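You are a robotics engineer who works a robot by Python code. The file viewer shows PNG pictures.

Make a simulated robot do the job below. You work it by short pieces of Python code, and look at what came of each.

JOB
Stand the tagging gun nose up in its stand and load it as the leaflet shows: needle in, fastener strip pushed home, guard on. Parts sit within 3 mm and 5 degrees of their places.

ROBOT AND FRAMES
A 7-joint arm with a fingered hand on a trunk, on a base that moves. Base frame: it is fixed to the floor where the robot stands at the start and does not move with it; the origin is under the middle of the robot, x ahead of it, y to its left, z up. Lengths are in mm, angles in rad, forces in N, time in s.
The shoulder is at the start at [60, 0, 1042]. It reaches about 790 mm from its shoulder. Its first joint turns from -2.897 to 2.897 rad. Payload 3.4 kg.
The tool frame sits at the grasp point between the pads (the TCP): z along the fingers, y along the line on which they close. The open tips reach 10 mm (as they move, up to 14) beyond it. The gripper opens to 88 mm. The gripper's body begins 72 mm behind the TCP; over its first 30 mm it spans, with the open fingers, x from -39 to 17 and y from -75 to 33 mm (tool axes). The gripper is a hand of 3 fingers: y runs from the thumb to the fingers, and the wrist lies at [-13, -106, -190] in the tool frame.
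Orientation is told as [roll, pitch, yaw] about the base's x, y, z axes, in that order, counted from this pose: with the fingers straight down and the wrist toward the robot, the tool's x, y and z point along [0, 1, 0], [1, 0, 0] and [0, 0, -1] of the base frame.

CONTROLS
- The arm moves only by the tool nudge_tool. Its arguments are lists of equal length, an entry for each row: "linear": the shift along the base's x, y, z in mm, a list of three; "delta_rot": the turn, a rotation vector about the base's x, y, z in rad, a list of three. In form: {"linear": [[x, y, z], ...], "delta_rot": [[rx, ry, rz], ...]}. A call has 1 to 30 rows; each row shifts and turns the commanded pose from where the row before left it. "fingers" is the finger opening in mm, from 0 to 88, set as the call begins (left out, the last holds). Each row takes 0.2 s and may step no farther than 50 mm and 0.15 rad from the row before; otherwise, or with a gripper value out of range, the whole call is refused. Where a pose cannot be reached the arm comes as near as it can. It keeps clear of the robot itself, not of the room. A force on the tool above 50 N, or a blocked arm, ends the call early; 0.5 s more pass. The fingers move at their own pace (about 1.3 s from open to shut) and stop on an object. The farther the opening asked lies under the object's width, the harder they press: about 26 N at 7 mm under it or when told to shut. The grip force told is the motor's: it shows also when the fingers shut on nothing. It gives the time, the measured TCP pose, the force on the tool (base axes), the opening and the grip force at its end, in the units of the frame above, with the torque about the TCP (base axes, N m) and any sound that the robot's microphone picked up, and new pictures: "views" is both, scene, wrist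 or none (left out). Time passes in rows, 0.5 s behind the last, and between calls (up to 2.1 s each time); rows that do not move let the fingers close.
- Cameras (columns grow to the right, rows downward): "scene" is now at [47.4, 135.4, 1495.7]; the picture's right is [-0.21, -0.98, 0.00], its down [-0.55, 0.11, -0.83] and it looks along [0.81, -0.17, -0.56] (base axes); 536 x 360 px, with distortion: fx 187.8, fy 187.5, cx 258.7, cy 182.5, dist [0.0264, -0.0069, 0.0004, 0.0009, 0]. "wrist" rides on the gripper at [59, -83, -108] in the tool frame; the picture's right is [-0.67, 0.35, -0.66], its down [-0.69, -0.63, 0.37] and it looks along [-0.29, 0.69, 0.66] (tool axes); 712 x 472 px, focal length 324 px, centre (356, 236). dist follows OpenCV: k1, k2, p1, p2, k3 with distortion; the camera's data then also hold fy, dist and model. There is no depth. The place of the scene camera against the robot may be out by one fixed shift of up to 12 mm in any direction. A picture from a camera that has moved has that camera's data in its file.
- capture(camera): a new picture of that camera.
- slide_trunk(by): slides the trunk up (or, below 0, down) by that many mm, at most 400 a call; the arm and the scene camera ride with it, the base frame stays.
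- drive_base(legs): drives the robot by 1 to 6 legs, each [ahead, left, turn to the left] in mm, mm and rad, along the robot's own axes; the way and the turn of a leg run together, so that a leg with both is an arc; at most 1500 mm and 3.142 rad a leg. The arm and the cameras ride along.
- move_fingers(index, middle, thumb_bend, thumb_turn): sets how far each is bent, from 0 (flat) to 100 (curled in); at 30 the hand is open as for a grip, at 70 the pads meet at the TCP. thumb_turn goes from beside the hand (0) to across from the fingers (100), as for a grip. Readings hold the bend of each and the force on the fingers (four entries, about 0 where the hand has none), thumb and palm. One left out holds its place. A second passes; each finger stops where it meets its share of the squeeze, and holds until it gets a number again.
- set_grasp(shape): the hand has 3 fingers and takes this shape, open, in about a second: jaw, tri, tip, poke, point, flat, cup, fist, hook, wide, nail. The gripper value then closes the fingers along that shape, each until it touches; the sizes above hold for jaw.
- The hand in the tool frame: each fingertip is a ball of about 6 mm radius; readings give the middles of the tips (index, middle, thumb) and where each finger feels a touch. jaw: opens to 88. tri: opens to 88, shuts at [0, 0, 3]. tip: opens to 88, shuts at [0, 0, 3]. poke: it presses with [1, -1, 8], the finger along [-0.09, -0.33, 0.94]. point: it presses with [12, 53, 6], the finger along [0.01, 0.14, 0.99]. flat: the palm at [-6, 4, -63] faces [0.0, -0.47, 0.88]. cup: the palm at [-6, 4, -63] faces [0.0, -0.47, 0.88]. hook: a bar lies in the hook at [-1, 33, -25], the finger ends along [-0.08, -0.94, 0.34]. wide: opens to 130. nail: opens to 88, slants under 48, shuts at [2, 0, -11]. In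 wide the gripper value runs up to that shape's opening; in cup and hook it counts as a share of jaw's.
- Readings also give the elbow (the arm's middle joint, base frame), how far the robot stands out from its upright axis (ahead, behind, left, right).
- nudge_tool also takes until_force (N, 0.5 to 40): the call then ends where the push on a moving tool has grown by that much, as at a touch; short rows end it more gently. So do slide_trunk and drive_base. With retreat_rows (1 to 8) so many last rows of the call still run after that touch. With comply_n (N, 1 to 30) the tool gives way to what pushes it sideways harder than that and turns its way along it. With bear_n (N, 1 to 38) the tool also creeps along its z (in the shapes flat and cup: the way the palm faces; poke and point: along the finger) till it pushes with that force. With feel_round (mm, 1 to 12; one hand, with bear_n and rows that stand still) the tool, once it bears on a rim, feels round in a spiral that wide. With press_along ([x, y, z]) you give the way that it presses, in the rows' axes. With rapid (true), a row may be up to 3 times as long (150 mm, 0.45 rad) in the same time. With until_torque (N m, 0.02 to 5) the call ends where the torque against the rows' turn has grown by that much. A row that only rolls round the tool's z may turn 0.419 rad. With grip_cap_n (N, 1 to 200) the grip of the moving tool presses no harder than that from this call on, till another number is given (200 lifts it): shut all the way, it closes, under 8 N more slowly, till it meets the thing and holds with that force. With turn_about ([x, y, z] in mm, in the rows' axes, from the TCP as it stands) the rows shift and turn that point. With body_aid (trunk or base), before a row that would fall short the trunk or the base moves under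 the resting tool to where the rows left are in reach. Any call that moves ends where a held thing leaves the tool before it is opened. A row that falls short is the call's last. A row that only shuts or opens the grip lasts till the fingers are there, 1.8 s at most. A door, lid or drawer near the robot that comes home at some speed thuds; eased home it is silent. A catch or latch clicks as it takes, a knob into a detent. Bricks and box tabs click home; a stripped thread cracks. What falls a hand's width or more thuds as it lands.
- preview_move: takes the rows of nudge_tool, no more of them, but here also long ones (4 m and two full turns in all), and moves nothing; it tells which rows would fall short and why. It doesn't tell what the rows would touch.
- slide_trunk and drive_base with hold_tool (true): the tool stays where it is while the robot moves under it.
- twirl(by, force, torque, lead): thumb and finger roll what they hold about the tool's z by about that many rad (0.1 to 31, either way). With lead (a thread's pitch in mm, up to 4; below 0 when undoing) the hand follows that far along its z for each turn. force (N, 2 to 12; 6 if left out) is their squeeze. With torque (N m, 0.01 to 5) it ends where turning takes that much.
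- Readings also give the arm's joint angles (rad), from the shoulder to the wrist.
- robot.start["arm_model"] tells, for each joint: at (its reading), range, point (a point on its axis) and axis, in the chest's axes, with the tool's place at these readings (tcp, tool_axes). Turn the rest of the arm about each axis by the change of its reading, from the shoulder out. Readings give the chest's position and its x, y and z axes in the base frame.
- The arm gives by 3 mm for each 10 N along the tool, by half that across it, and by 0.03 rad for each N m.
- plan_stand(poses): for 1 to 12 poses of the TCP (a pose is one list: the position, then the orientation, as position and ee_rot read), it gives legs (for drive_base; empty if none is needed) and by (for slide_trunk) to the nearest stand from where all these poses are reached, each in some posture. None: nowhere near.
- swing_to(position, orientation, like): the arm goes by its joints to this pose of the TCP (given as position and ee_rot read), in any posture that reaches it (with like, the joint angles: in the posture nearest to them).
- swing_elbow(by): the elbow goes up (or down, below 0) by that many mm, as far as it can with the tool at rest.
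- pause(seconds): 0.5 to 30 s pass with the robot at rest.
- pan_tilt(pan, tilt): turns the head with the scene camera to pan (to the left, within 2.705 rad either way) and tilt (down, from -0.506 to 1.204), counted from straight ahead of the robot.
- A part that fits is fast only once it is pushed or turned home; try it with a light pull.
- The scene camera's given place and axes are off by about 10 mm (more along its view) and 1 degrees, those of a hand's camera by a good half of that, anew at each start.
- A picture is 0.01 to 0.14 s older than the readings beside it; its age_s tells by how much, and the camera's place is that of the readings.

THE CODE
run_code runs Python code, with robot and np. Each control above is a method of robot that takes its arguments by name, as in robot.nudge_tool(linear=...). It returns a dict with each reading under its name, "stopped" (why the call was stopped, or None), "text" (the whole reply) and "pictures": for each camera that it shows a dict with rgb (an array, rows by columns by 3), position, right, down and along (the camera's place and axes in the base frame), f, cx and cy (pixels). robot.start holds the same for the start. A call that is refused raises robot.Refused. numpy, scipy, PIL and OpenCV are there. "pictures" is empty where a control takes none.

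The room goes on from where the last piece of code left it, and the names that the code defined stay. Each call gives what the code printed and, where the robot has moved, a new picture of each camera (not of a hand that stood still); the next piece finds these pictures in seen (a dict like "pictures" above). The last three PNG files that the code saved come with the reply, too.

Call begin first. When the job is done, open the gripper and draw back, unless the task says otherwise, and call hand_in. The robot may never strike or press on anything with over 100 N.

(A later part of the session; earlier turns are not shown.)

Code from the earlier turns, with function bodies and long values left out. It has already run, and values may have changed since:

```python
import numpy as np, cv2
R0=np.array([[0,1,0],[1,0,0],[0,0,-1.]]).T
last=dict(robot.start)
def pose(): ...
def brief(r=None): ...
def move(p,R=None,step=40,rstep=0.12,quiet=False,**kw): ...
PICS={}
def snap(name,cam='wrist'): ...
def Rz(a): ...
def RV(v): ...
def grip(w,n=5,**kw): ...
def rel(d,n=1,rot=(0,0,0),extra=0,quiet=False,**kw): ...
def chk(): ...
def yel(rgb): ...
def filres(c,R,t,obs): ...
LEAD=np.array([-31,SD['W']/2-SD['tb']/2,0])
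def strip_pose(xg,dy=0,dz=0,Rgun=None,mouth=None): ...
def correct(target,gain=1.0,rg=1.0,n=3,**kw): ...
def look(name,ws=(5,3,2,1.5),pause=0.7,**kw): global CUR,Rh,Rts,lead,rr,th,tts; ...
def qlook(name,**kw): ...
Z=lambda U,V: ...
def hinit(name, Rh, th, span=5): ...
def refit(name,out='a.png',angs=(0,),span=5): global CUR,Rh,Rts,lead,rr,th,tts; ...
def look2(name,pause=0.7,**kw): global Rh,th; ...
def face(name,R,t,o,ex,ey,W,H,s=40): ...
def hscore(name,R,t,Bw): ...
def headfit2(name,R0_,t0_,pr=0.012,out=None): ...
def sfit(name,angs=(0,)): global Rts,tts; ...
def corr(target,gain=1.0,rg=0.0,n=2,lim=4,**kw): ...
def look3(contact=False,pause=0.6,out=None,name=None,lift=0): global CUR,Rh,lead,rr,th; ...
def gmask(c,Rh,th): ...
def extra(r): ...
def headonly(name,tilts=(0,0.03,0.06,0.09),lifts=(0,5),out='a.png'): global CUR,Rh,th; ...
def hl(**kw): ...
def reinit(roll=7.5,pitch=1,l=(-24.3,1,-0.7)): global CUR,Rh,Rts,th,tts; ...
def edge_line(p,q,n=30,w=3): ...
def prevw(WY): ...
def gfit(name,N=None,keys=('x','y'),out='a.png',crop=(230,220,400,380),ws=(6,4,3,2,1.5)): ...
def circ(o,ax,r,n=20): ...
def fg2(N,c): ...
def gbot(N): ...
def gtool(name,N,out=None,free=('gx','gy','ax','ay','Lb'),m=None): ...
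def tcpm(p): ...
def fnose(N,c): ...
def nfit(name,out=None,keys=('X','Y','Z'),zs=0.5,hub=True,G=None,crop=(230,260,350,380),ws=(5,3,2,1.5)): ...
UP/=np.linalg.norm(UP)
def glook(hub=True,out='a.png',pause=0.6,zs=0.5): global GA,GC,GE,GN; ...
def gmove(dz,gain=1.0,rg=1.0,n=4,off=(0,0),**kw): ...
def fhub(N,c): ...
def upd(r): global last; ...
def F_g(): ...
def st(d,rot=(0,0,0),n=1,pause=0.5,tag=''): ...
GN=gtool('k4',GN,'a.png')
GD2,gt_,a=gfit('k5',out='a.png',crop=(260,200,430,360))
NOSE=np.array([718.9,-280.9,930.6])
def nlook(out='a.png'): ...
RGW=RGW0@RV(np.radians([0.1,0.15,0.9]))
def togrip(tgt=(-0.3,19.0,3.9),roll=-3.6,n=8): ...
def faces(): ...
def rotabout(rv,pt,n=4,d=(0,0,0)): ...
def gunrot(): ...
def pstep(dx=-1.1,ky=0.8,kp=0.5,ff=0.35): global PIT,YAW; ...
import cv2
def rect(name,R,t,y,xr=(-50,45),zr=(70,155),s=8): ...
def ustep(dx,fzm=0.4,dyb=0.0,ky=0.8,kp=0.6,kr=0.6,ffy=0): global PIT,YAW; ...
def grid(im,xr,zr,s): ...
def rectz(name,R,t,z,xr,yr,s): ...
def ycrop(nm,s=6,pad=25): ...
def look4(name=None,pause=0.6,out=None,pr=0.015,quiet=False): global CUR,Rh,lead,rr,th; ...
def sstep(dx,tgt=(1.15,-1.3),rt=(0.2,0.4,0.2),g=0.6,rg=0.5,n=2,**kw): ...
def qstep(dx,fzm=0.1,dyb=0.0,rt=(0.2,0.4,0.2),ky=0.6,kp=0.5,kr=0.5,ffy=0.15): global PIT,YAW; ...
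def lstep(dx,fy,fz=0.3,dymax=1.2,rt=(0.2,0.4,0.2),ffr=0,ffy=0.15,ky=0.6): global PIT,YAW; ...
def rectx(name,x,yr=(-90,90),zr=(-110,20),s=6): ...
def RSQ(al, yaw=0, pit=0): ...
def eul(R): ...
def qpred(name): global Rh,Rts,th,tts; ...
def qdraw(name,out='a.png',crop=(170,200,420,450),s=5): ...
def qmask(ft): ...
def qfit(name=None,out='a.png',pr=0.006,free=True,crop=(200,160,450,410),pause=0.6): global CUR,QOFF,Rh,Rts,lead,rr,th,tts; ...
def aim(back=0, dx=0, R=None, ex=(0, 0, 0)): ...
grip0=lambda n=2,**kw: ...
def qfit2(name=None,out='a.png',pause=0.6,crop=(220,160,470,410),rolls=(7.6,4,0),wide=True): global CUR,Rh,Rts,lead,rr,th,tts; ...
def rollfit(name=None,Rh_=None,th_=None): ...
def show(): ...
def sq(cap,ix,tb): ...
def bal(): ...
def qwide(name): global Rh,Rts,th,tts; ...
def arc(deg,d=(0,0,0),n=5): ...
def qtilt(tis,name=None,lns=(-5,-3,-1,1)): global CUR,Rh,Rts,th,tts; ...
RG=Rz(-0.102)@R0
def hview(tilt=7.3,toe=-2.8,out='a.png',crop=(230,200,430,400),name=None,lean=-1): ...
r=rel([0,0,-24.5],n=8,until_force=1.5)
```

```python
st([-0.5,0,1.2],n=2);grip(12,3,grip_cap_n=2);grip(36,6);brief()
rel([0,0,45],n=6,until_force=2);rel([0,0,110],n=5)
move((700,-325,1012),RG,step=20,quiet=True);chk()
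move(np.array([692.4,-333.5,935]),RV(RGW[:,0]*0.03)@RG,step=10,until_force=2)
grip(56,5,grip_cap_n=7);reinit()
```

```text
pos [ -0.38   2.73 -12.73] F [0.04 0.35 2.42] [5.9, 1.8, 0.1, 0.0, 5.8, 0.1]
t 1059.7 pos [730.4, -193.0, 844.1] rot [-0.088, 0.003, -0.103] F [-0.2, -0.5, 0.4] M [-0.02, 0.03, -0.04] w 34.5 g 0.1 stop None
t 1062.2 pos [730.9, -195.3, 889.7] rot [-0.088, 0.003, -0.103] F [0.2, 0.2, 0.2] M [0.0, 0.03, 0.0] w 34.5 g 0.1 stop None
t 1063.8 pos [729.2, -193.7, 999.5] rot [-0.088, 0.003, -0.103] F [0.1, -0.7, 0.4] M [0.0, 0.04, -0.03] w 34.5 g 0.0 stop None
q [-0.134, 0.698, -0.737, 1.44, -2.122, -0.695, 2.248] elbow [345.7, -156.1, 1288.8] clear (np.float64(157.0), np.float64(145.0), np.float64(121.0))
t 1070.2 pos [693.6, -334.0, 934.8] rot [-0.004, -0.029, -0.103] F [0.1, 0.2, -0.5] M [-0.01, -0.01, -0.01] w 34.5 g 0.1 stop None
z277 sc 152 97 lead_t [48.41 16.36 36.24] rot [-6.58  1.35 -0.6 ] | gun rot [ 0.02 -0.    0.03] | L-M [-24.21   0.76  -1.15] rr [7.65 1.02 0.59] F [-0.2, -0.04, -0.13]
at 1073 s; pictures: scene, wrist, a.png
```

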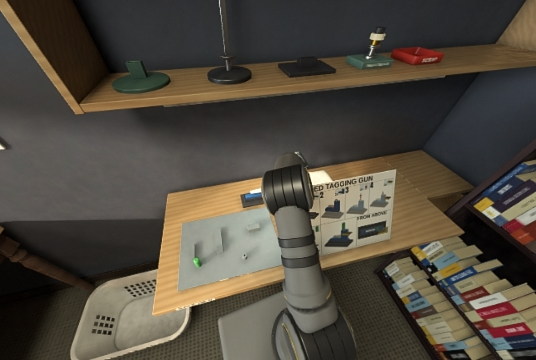

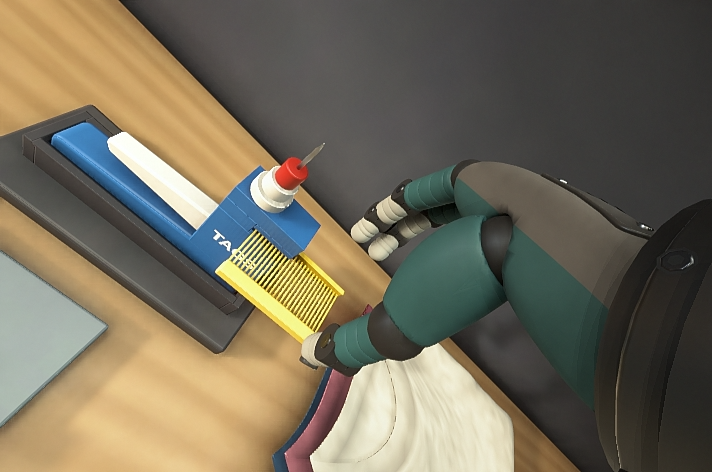

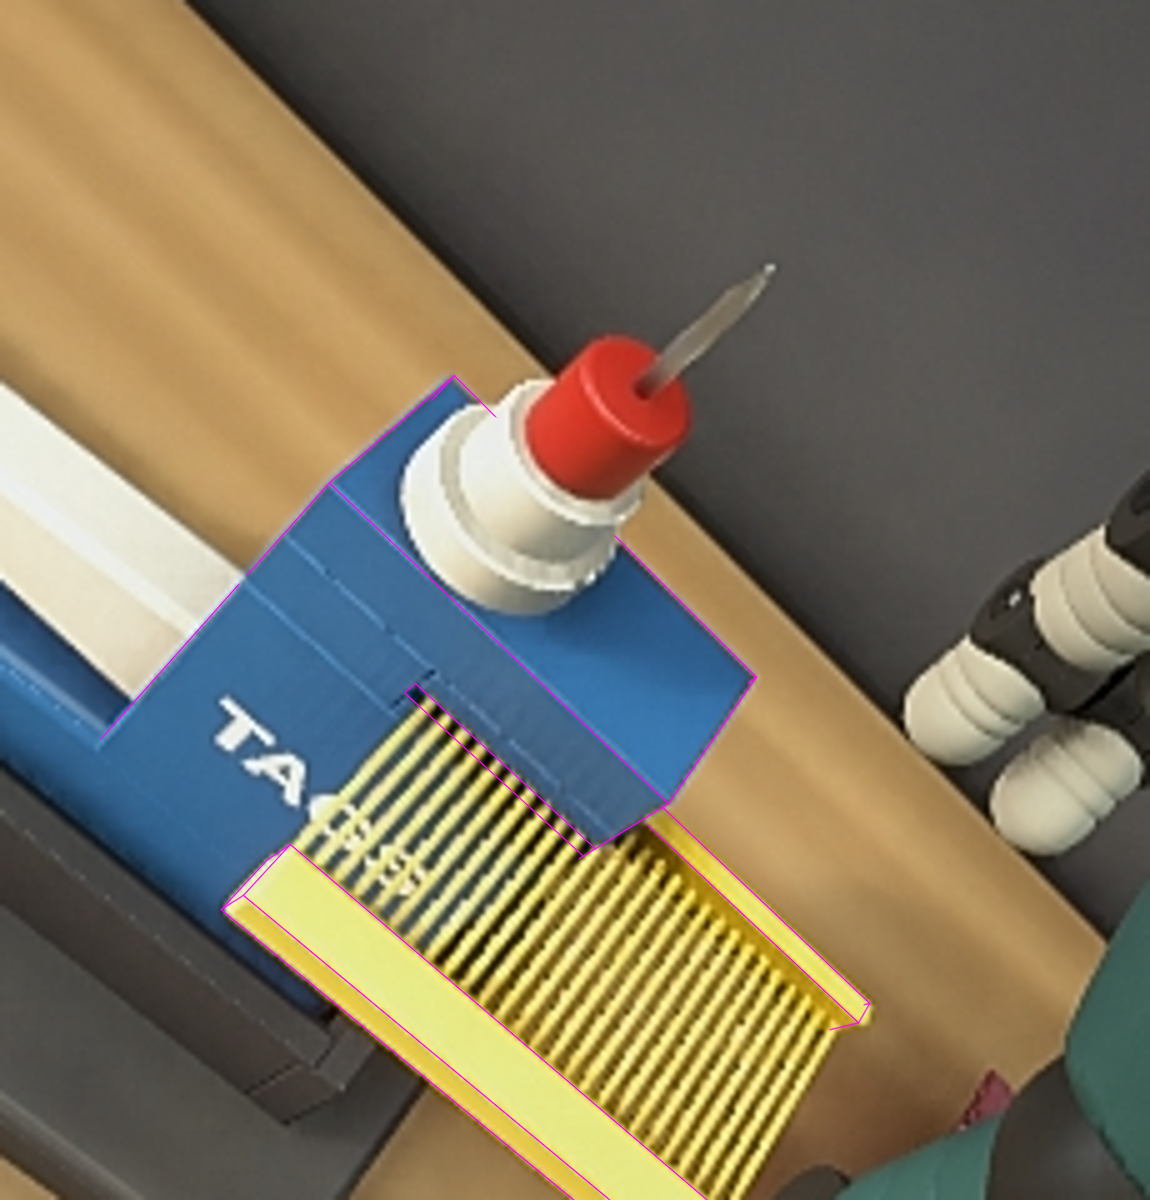

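```python
import inspect
print(pose(), GD2, GN, NOSE, UP)
```

```text
(array([ 693.6, -333.8,  934.9]), array([[ 0.1 ,  0.99,  0.03],
       [ 0.99, -0.1 , -0.01],
       [-0.  ,  0.03, -1.  ]])) {'x': np.float64(489.37856678694806), 'y': np.float64(80.57142438124414), 'r': np.float64(10.47666862835812), 'zt': np.float64(852.6503376525458)} {'gx': np.float64(-0.7112826792082864), 'gy': np.float64(0.5228106944892595), 'ax': np.float64(-0.010530263636114779), 'ay': np.float64(-0.016816254421326577), 'Lb': np.float64(34.54666729749951), 'r': np.float64(10.513273590548591), 'Lc': 46.0, 'Lt': np.float64(48.063185442272434), 'rt': np.float64(6.9115612141823215)} [ 718.9 -280.9  930.6] [-0.  0.  1.]
at 1073 s; pictures: none, as the robot has not moved
```

```python
p,R=pose()
r=move(np.array([p[0],p[1],1010.]),R,step=20);chk()
r=move(np.array([680,-200,1010.]),R0,step=25,rstep=0.06);chk()
r=move(np.array([570,-20,985.]),Rz(0.5)@R0,step=25,rstep=0.06);chk()
r=move(np.array([490.8,79.3,905.]),Rz(0.8)@R0,step=25,rstep=0.06,fingers=40);chk()
upd(robot.pause(seconds=0.6));snap('g20');print(gfit('g20',GD2,out=None))
```

```text
t 1074.0 pos [693.3, -331.6, 1010.2] rot [-0.004, -0.029, -0.103] F [0.8, 0.4, 0.1] M [0.01, -0.01, 0.02] w 58.7 g 0.1 stop None
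q [-0.106, 0.658, -0.695, 1.497, -2.108, -0.639, 2.185] elbow [339.5, -160.3, 1296.4] clear (np.float64(149.0), np.float64(135.0), np.float64(109.0))
t 1075.8 pos [679.8, -201.4, 1010.4] rot [0.001, -0.002, 0.002] F [0.8, 0.6, -0.6] M [0.04, 0.0, -0.01] w 58.7 g 0.1 stop None
q [-0.471, 0.52, -0.759, 1.71, -2.227, -0.529, 2.346] elbow [304.2, -110.6, 1319.3] clear (np.float64(163.0), np.float64(144.0), np.float64(171.0))
t 1078.6 pos [570.3, -18.0, 984.8] rot [0.002, 0.005, 0.497] F [-0.1, -0.2, 0.0] M [0.01, -0.02, 0.04] w 58.7 g 0.0 stop None
q [-0.74, 0.199, -0.536, 2.129, -2.241, -0.323, 2.1] elbow [229.9, -113.5, 1356.4] clear (np.float64(238.0), np.float64(233.0), np.float64(286.0))
t 1080.5 pos [490.6, 79.4, 906.0] rot [-0.006, -0.001, 0.794] F [-0.4, -0.4, 0.3] M [0.0, 0.03, 0.01] w 40.2 g 0.0 stop None
q [-0.703, 0.325, -0.188, 2.276, -1.169, -0.225, 0.976] elbow [254.2, -88.1, 1344.5] clear (np.float64(297.0), np.float64(297.0), np.float64(352.0))
n 86 mad 0.18 {'x': (489.67, 0.17), 'y': (80.355, 0.084)}
guard in tool [0.9  0.82 3.  ] tool [489.73  79.14 906.  ] [490.6  79.5 905.9]
({'x': np.float64(489.66980311999015), 'y': np.float64(80.35519567791583), 'r': np.float64(10.47666862835812), 'zt': np.float64(852.6503376525458)}, array([0.9 , 0.82, 3.  ]), array([489.73,  79.14, 906.  ]))
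at 1081 s; pictures: scene, wrist
```

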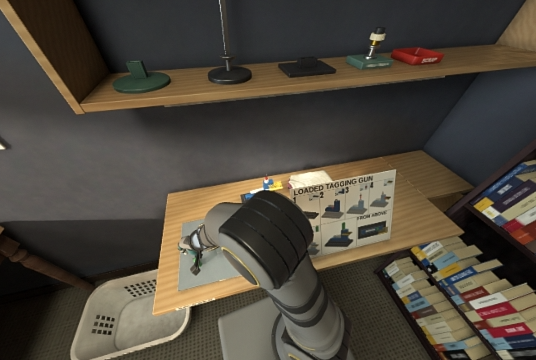

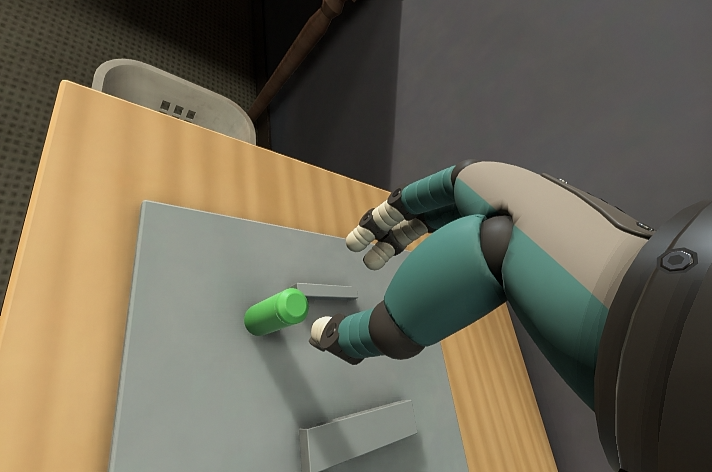

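```python
RGd=Rz(0.8)@R0
r=move(np.array([490.7,79.9,868.]),RGd,step=12)
upd(robot.pause(seconds=0.6));snap('g21');N,o,a=gfit('g21',GD2,out='a.png',crop=(230,220,400,380))
```

```text
t 1082.5 pos [490.3, 79.5, 867.5] rot [0.004, 0.003, 0.803] F [0.4, 0.1, 0.1] M [-0.02, 0.01, -0.03] w 40.2 g 0.0 stop None
n 91 mad 0.20 {'x': (489.994, 0.149), 'y': (80.053, 0.076)}
guard in tool [1.44 0.55 3.  ] tool [490.67  78.66 867.5 ] [490.3  79.8 867.5]
at 1083 s; pictures: scene, wrist, a.png
```

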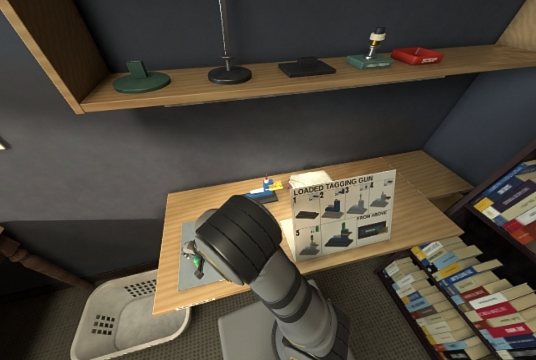

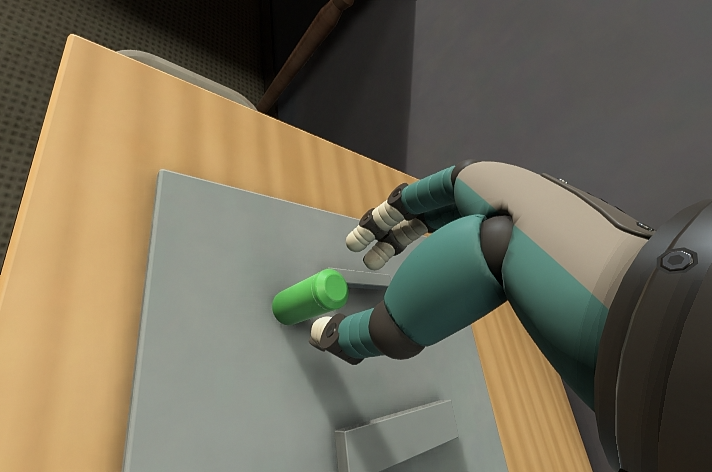

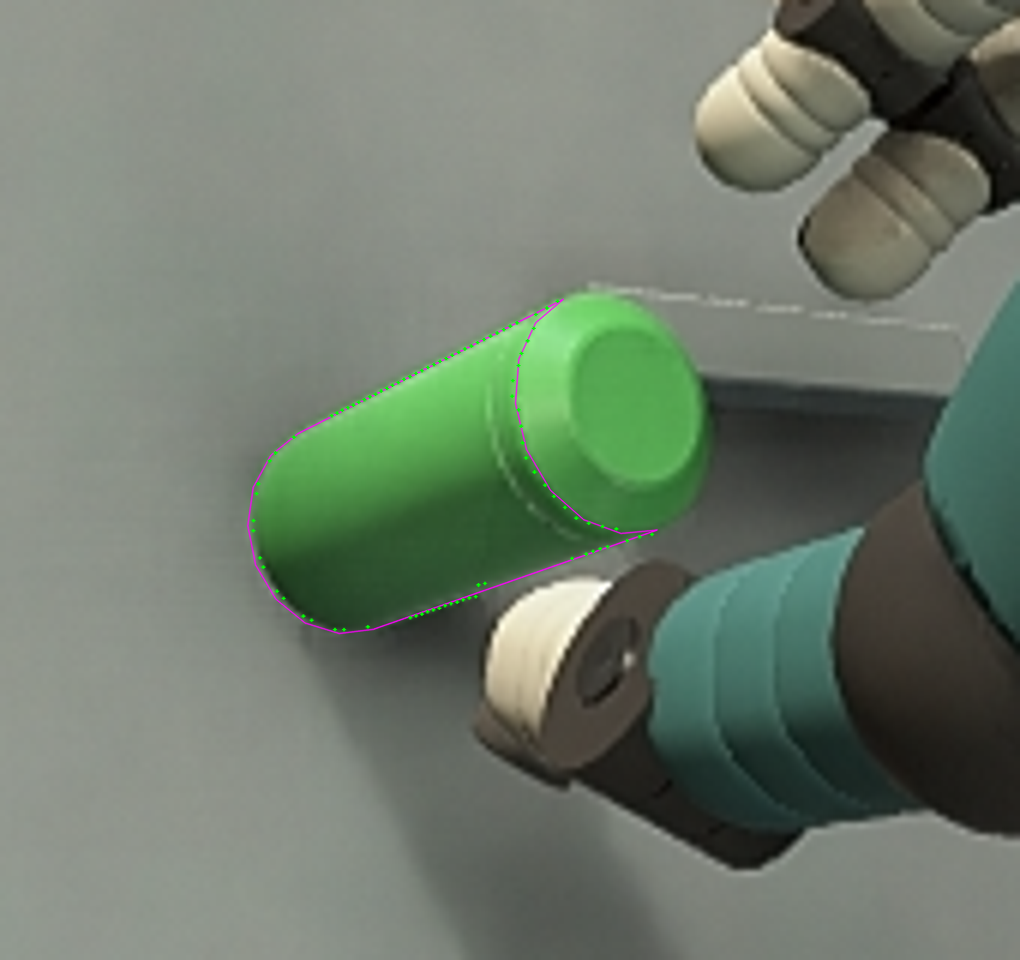

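```python
from PIL import Image
for n,f in (('leaf1','a.png'),('leaf2','b.png'),('leaf3','c.png')):
    im=PICS[n]['rgb'];print(n,im.shape)
    Image.fromarray(cv2.resize(im,None,fx=2,fy=2,interpolation=cv2.INTER_CUBIC)).save(f)
print([k for k in PICS if k.lower().startswith('l')])
```

```text
leaf1 (472, 712, 3)
leaf2 (472, 712, 3)
leaf3 (472, 712, 3)
['leaf1', 'leaf2', 'leaf3']
at 1083 s; pictures: a.png, b.png, c.png
```

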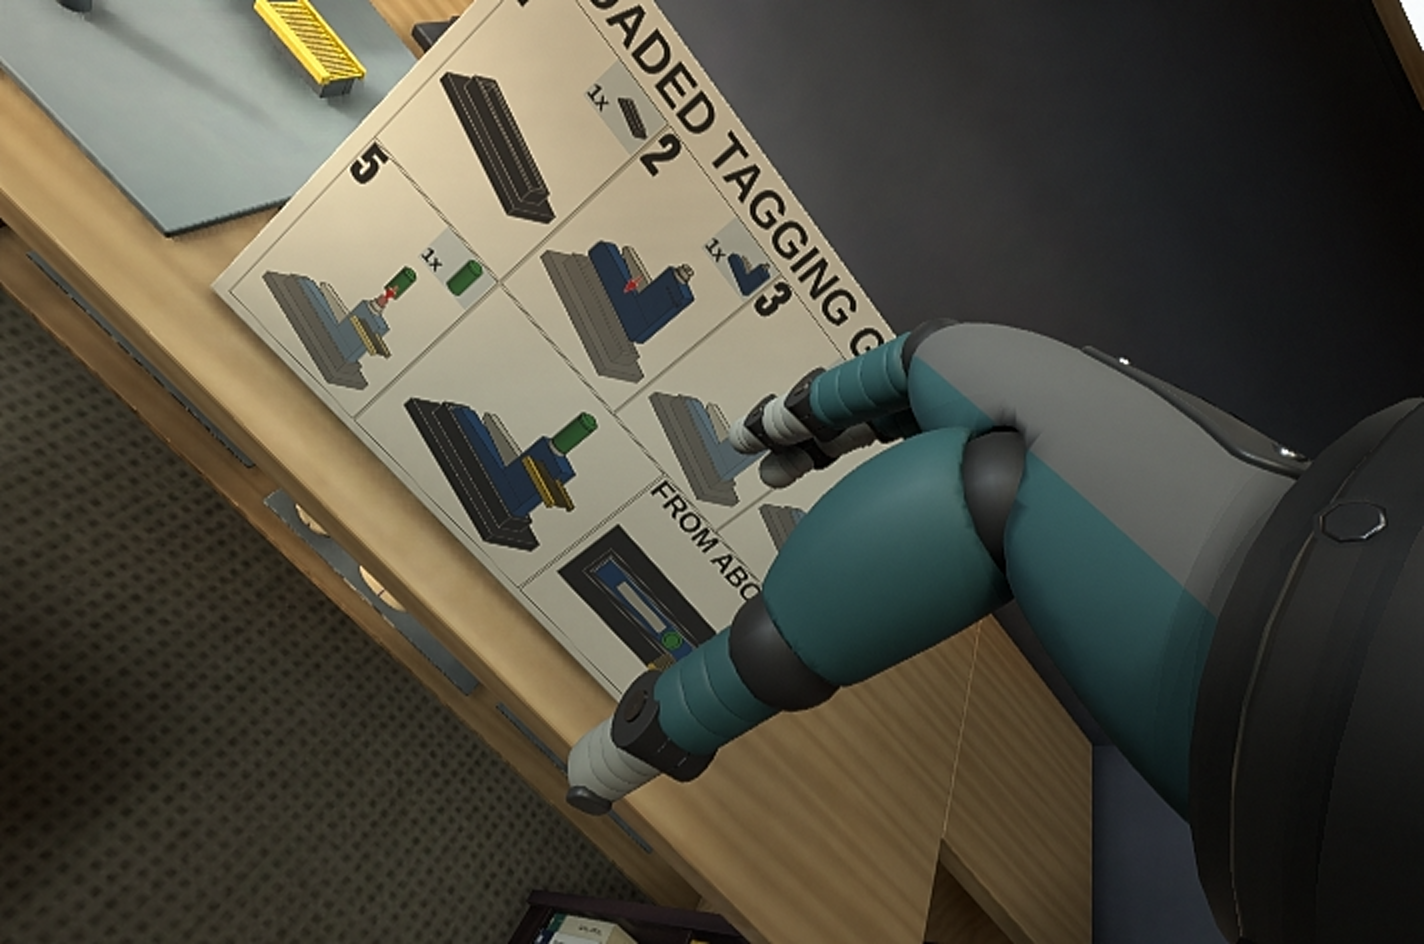

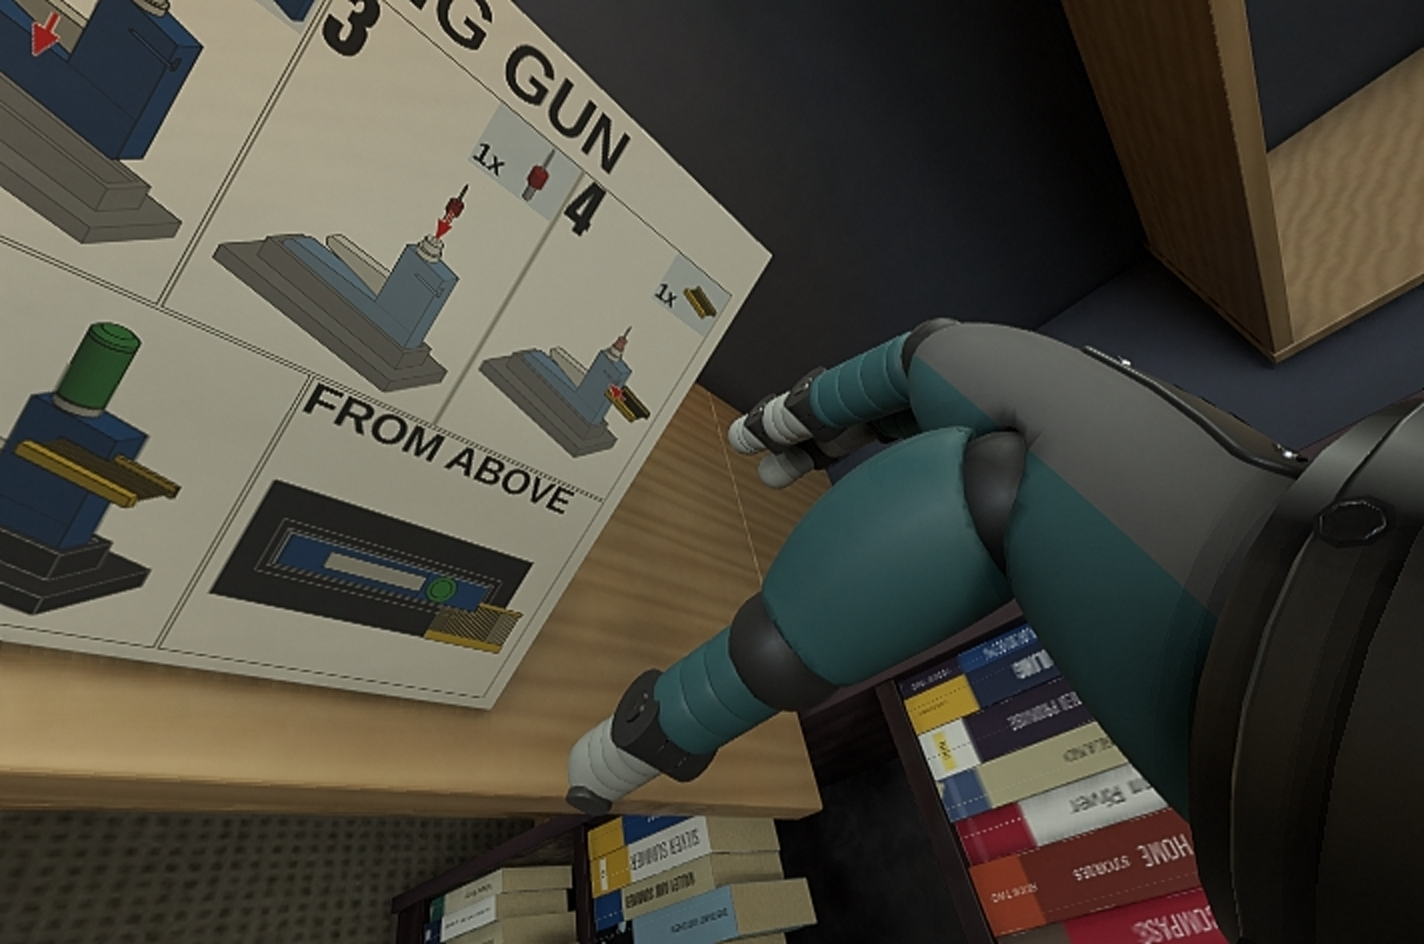

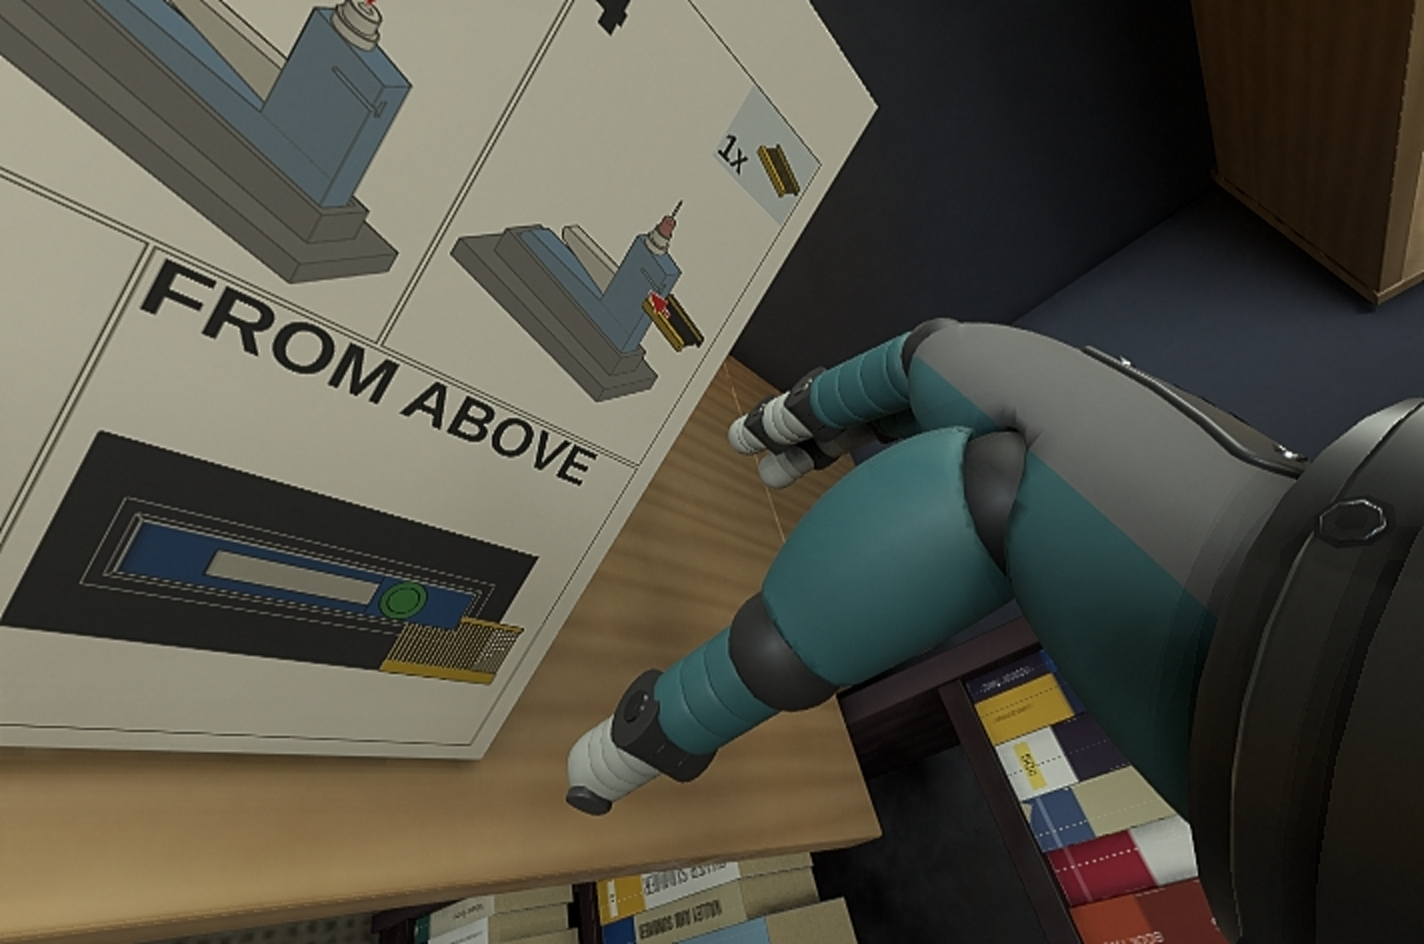

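```python
print('LEAD',LEAD)
im=PICS['leaf3']['rgb']
Image.fromarray(cv2.resize(im[270:355,170:275],None,fx=12,fy=12,interpolation=cv2.INTER_CUBIC)).save('a.png')
im=PICS['leaf2']['rgb']
Image.fromarray(cv2.resize(im[150:310,0:110],None,fx=8,fy=8,interpolation=cv2.INTER_CUBIC)).save('b.png')
```

```text
LEAD [-31.    17.25   0.  ]
at 1083 s; pictures: a.png, b.png
```

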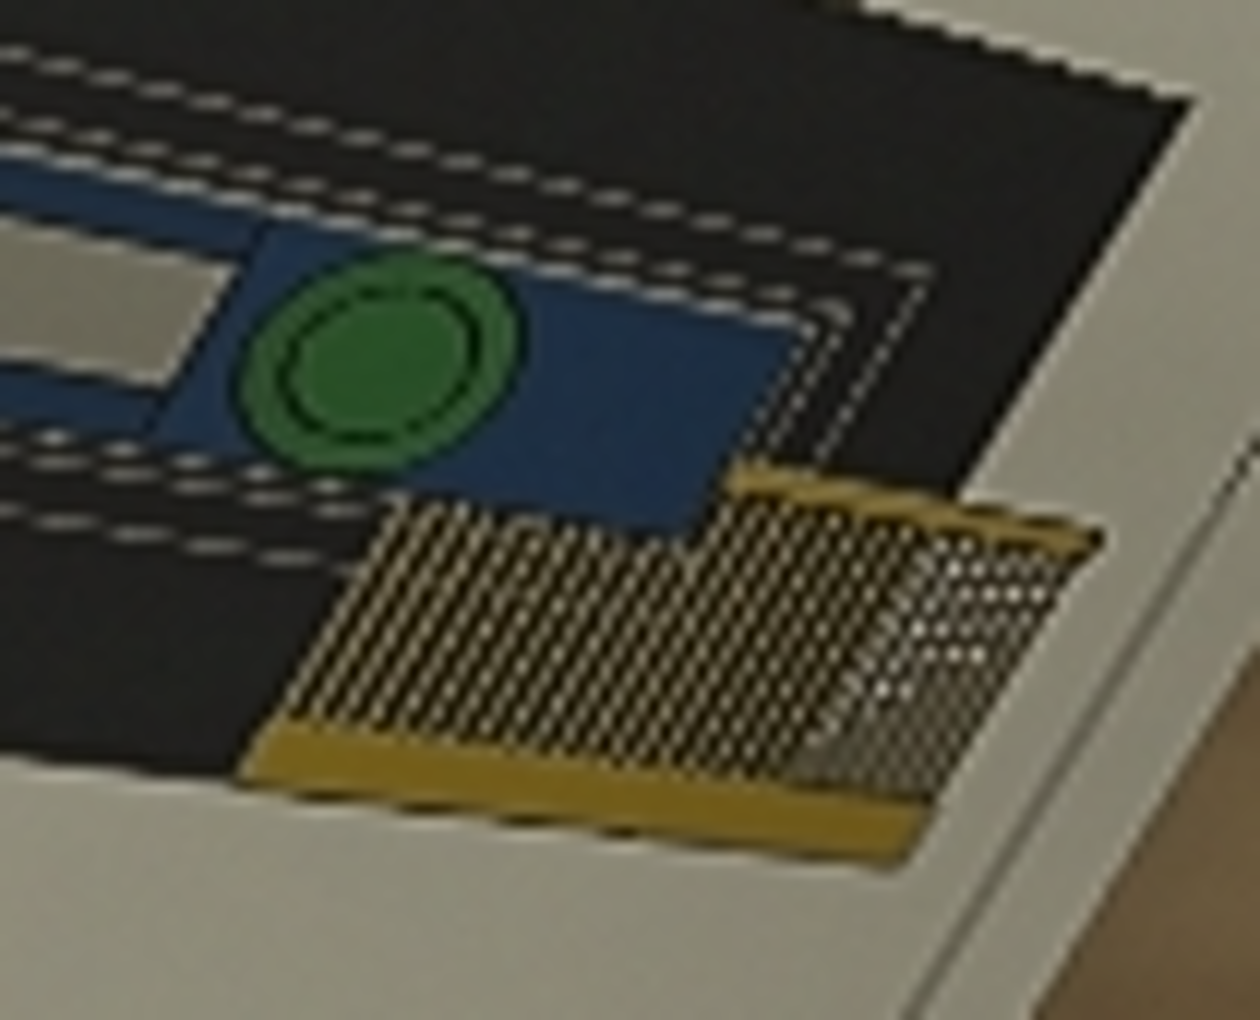

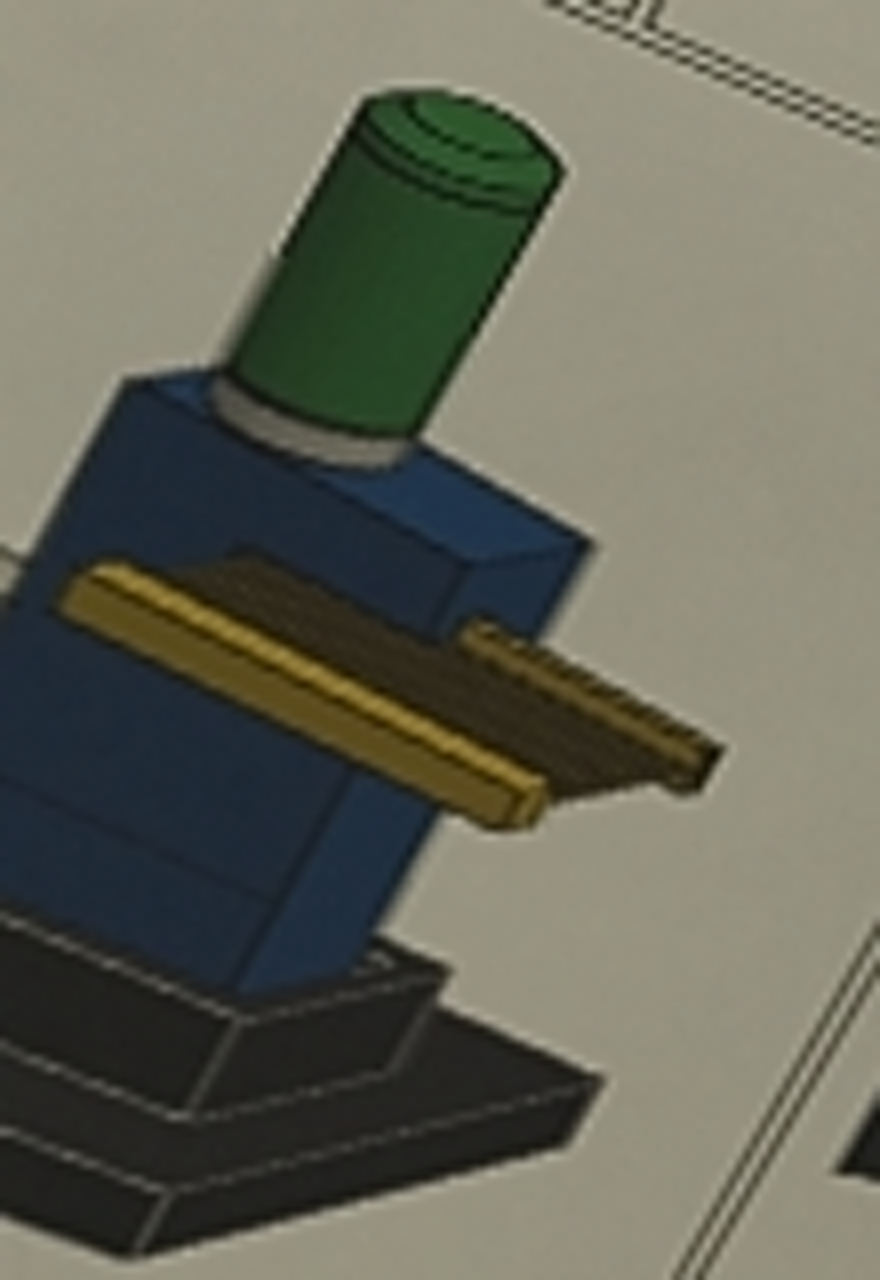

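```python
p=PICS['leaf3'];im=p['rgb'];g=im.astype(np.float32).mean(2)
from scipy.ndimage import map_coordinates
def fitline(a,b,w=3,n=60):
    a=np.array(a,float);b=np.array(b,float);d=(b-a)/np.linalg.norm(b-a);nn=np.array([-d[1],d[0]]);P=[]
    for s in np.linspace(0.06,0.94,n):
        c=a+(b-a)*s;ts=np.arange(-w,w+.01,0.1);v=map_coordinates(g,[c[1]+ts*nn[1],c[0]+ts*nn[0]],order=3);gr=np.abs(np.gradient(v));k=gr.argmax();P.append(c+ts[k]*nn)
    P=np.array(P);m=P.mean(0);u=np.linalg.svd(P-m)[2];r=(P-m)@u[1];P=P[np.abs(r)<max(0.3,2*np.std(r))];m=P.mean(0);u=np.linalg.svd(P-m)[2]
    return np.r_[u[1],-u[1]@m]
top=fitline((50,215.5),(269,277.5));left=fitline((50,215.5),(1,310));bot=fitline((2,313),(188,334));right=fitline((269,277.5),(250,310))
X=lambda a,b:(lambda v:v[:2]/v[2])(np.cross(a,b))
C=np.array([X(top,left),X(top,right),X(bot,right),X(bot,left)]);print(C)
K=np.array([[p['f'],0,p['cx']],[0,p['f'],p['cy']],[0,0,1.]]);Ki=np.linalg.inv(K)
vx=Ki@np.cross(top,bot);vx/=np.linalg.norm(vx);vy=Ki@np.cross(left,right);vy/=np.linalg.norm(vy);print('orth',vx@vy)
if vx[0]<0:vx=-vx
if vy[1]<0:vy=-vy
vy2=vy-vx*(vx@vy);vy2/=np.linalg.norm(vy2)
o=Ki@np.r_[231.,311.,1]
s=0.00016;xs=np.arange(-700,600)*s*1.6;ys=np.arange(-380,420)*s*1.6
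Xg,Yg=np.meshgrid(xs,ys);P3=o+Xg[...,None]*vx+Yg[...,None]*vy;px=P3@K.T;px=(px[...,:2]/px[...,2:]).astype(np.float32)
out=cv2.remap(im,px[...,0],px[...,1],cv2.INTER_CUBIC);out=np.clip(out*1.7,0,255).astype(np.uint8)
for x in range(0,1300,50): cv2.line(out,(x,0),(x,12),(255,0,0),1);cv2.putText(out,str(x),(x,24),0,0.35,(255,0,0))
Image.fromarray(out).save('a.png');LR=out
```

```text
[[ 48.98 214.34]
 [268.99 278.07]
 [231.99 340.02]
 [ -2.08 312.28]]
orth -0.0006709221926423382
at 1083 s; pictures: a.png
```

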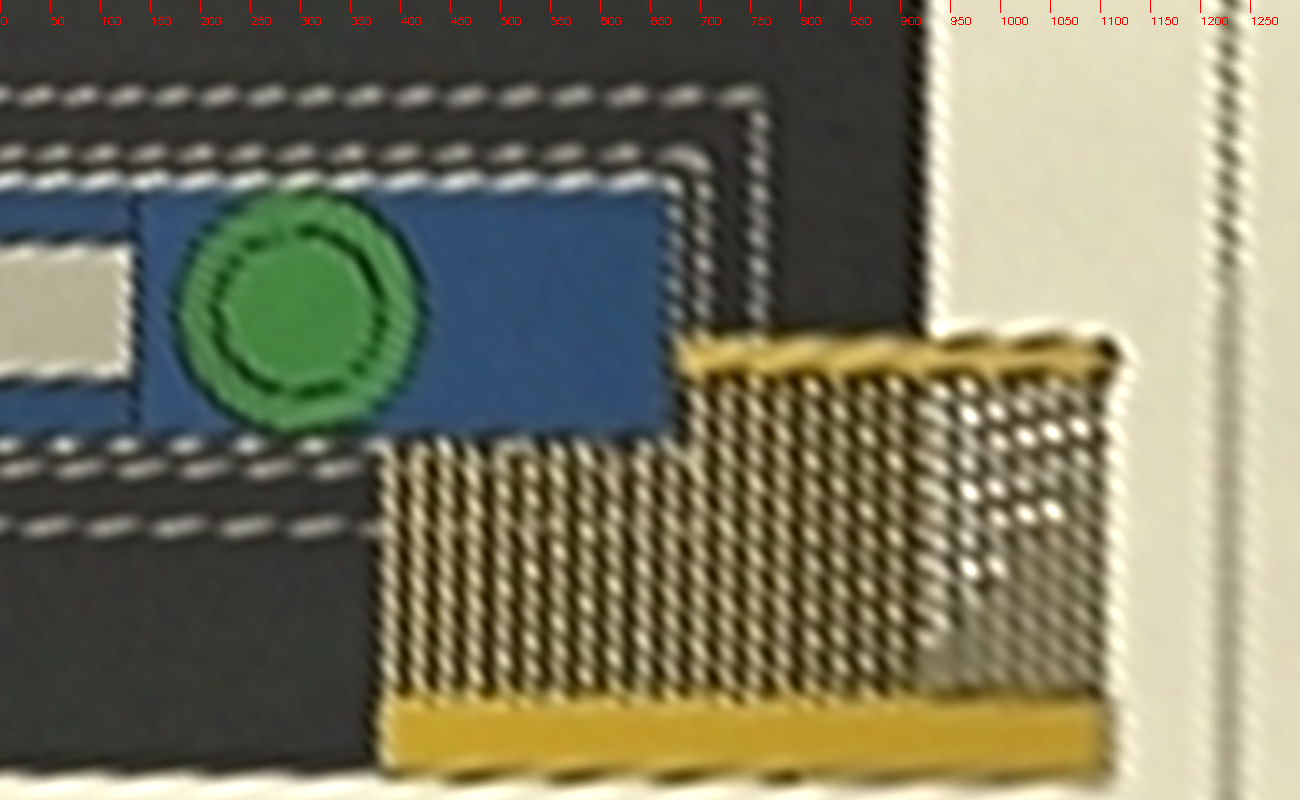

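```python
ks=list(PICS.keys());print(ks[80:])
def ybox(name):
    im=PICS[name]['rgb'].astype(int);m=(im[...,0]-im[...,2]>110)&(im[...,1]-im[...,2]>90)&(im[...,0]>170)
    ys,xs=np.nonzero(m);return (len(xs),)+((int(np.median(xs)),int(np.median(ys))) if len(xs) else (0,0))
for k in ks:
    if PICS[k]['rgb'].shape[0]==472 and k[0] in 'ctuvwxdes': print(k,ybox(k),end='; ')
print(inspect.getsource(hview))
```

```text
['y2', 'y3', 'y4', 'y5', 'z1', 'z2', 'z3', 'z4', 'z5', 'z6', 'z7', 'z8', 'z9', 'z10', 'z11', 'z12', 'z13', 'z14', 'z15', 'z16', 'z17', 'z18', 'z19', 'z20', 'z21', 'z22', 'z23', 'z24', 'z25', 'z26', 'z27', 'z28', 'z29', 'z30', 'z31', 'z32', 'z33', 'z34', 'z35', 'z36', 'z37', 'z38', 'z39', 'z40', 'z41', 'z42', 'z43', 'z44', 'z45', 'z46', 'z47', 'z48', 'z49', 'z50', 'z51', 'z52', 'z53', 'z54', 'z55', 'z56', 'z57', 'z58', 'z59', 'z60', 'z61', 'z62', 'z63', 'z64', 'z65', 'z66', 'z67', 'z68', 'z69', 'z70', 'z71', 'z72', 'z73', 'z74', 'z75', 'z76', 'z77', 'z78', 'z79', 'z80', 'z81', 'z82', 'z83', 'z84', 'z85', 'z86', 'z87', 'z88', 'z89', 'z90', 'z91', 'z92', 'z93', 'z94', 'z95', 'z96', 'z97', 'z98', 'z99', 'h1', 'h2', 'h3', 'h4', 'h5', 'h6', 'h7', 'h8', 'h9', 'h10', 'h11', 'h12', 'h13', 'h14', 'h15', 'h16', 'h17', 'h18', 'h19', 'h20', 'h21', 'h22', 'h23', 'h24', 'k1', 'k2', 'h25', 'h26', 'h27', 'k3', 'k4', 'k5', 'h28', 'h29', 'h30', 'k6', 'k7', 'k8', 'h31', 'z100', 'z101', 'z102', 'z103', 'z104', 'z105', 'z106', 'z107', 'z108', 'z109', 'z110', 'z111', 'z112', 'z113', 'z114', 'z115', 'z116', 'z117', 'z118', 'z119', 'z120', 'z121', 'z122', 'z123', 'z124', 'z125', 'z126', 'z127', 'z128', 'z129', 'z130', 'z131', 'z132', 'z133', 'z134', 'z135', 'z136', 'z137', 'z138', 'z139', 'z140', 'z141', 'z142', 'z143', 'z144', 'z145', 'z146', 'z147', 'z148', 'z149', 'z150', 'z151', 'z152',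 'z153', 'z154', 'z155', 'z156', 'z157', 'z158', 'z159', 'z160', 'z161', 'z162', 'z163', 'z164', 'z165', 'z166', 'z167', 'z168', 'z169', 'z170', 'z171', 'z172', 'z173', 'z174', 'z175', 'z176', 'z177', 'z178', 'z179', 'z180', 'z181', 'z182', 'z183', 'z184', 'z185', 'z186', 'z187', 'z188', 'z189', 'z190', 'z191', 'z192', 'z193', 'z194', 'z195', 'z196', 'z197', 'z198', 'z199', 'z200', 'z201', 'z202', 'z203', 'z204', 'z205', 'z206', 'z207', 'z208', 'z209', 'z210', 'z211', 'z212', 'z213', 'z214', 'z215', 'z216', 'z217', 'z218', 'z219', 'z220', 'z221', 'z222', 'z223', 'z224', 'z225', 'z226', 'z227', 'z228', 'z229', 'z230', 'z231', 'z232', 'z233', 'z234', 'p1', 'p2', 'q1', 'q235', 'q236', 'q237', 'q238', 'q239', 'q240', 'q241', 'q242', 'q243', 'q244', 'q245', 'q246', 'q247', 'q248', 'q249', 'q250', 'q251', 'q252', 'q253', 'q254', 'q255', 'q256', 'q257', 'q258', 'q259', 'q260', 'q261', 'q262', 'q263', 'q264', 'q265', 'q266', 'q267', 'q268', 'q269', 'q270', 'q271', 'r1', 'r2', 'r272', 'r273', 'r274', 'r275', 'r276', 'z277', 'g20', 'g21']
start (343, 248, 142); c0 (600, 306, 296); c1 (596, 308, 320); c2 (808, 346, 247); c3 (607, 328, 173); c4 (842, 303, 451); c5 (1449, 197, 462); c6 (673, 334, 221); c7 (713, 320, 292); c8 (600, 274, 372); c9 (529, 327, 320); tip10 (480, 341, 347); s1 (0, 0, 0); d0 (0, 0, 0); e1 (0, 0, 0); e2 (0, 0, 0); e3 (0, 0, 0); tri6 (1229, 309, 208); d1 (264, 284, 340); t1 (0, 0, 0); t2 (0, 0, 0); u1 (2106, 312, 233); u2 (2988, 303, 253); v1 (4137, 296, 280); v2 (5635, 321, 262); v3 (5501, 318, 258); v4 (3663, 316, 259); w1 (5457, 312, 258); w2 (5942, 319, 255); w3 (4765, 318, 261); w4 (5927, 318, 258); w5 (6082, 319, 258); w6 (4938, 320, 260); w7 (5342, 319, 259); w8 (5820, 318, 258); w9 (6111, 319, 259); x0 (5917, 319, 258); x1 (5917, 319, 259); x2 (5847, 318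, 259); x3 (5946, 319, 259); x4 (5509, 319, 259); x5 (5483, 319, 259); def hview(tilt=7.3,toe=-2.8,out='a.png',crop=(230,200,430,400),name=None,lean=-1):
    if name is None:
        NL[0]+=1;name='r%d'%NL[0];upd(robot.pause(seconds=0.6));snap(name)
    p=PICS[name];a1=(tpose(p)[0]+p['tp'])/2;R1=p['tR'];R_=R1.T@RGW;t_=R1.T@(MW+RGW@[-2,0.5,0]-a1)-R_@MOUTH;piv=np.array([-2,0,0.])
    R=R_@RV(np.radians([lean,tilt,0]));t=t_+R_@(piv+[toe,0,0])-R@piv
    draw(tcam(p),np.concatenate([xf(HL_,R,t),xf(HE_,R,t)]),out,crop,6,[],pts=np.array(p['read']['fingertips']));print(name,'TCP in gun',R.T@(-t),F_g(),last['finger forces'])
at 1083 s; pictures: none, as the robot has not moved
```

```python
def cr(n,c,h=75,s=5):
    im=PICS[n]['rgb'];x,y=c;o=cv2.resize(im[max(0,y-h):y+h,max(0,x-h):x+h],None,fx=s,fy=s,interpolation=cv2.INTER_CUBIC);o=o.copy();cv2.putText(o,n,(5,25),0,0.9,(255,0,0),2);return o
Image.fromarray(np.hstack([cr('u2',(303,253),70,5),cr('v1',(296,280),70,5)])).save('a.png')
b=ybox('z277');print(b,ybox('z234'),ybox('p1'))
Image.fromarray(np.hstack([cr('z277',b[1:],70,5),cr('p1',ybox('p1')[1:],70,5)])).save('b.png')
im=PICS['leaf3']['rgb']
Image.fromarray(np.hstack([cv2.resize(im[60:110,365:415],None,fx=14,fy=14,interpolation=cv2.INTER_CUBIC),cv2.resize(im[135:185,312:362],None,fx=14,fy=14,interpolation=cv2.INTER_CUBIC)])).save('c.png')
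```

```text
(1696, 297, 291) (4146, 327, 279) (1537, 333, 354)
at 1083 s; pictures: a.png, b.png, c.png
```

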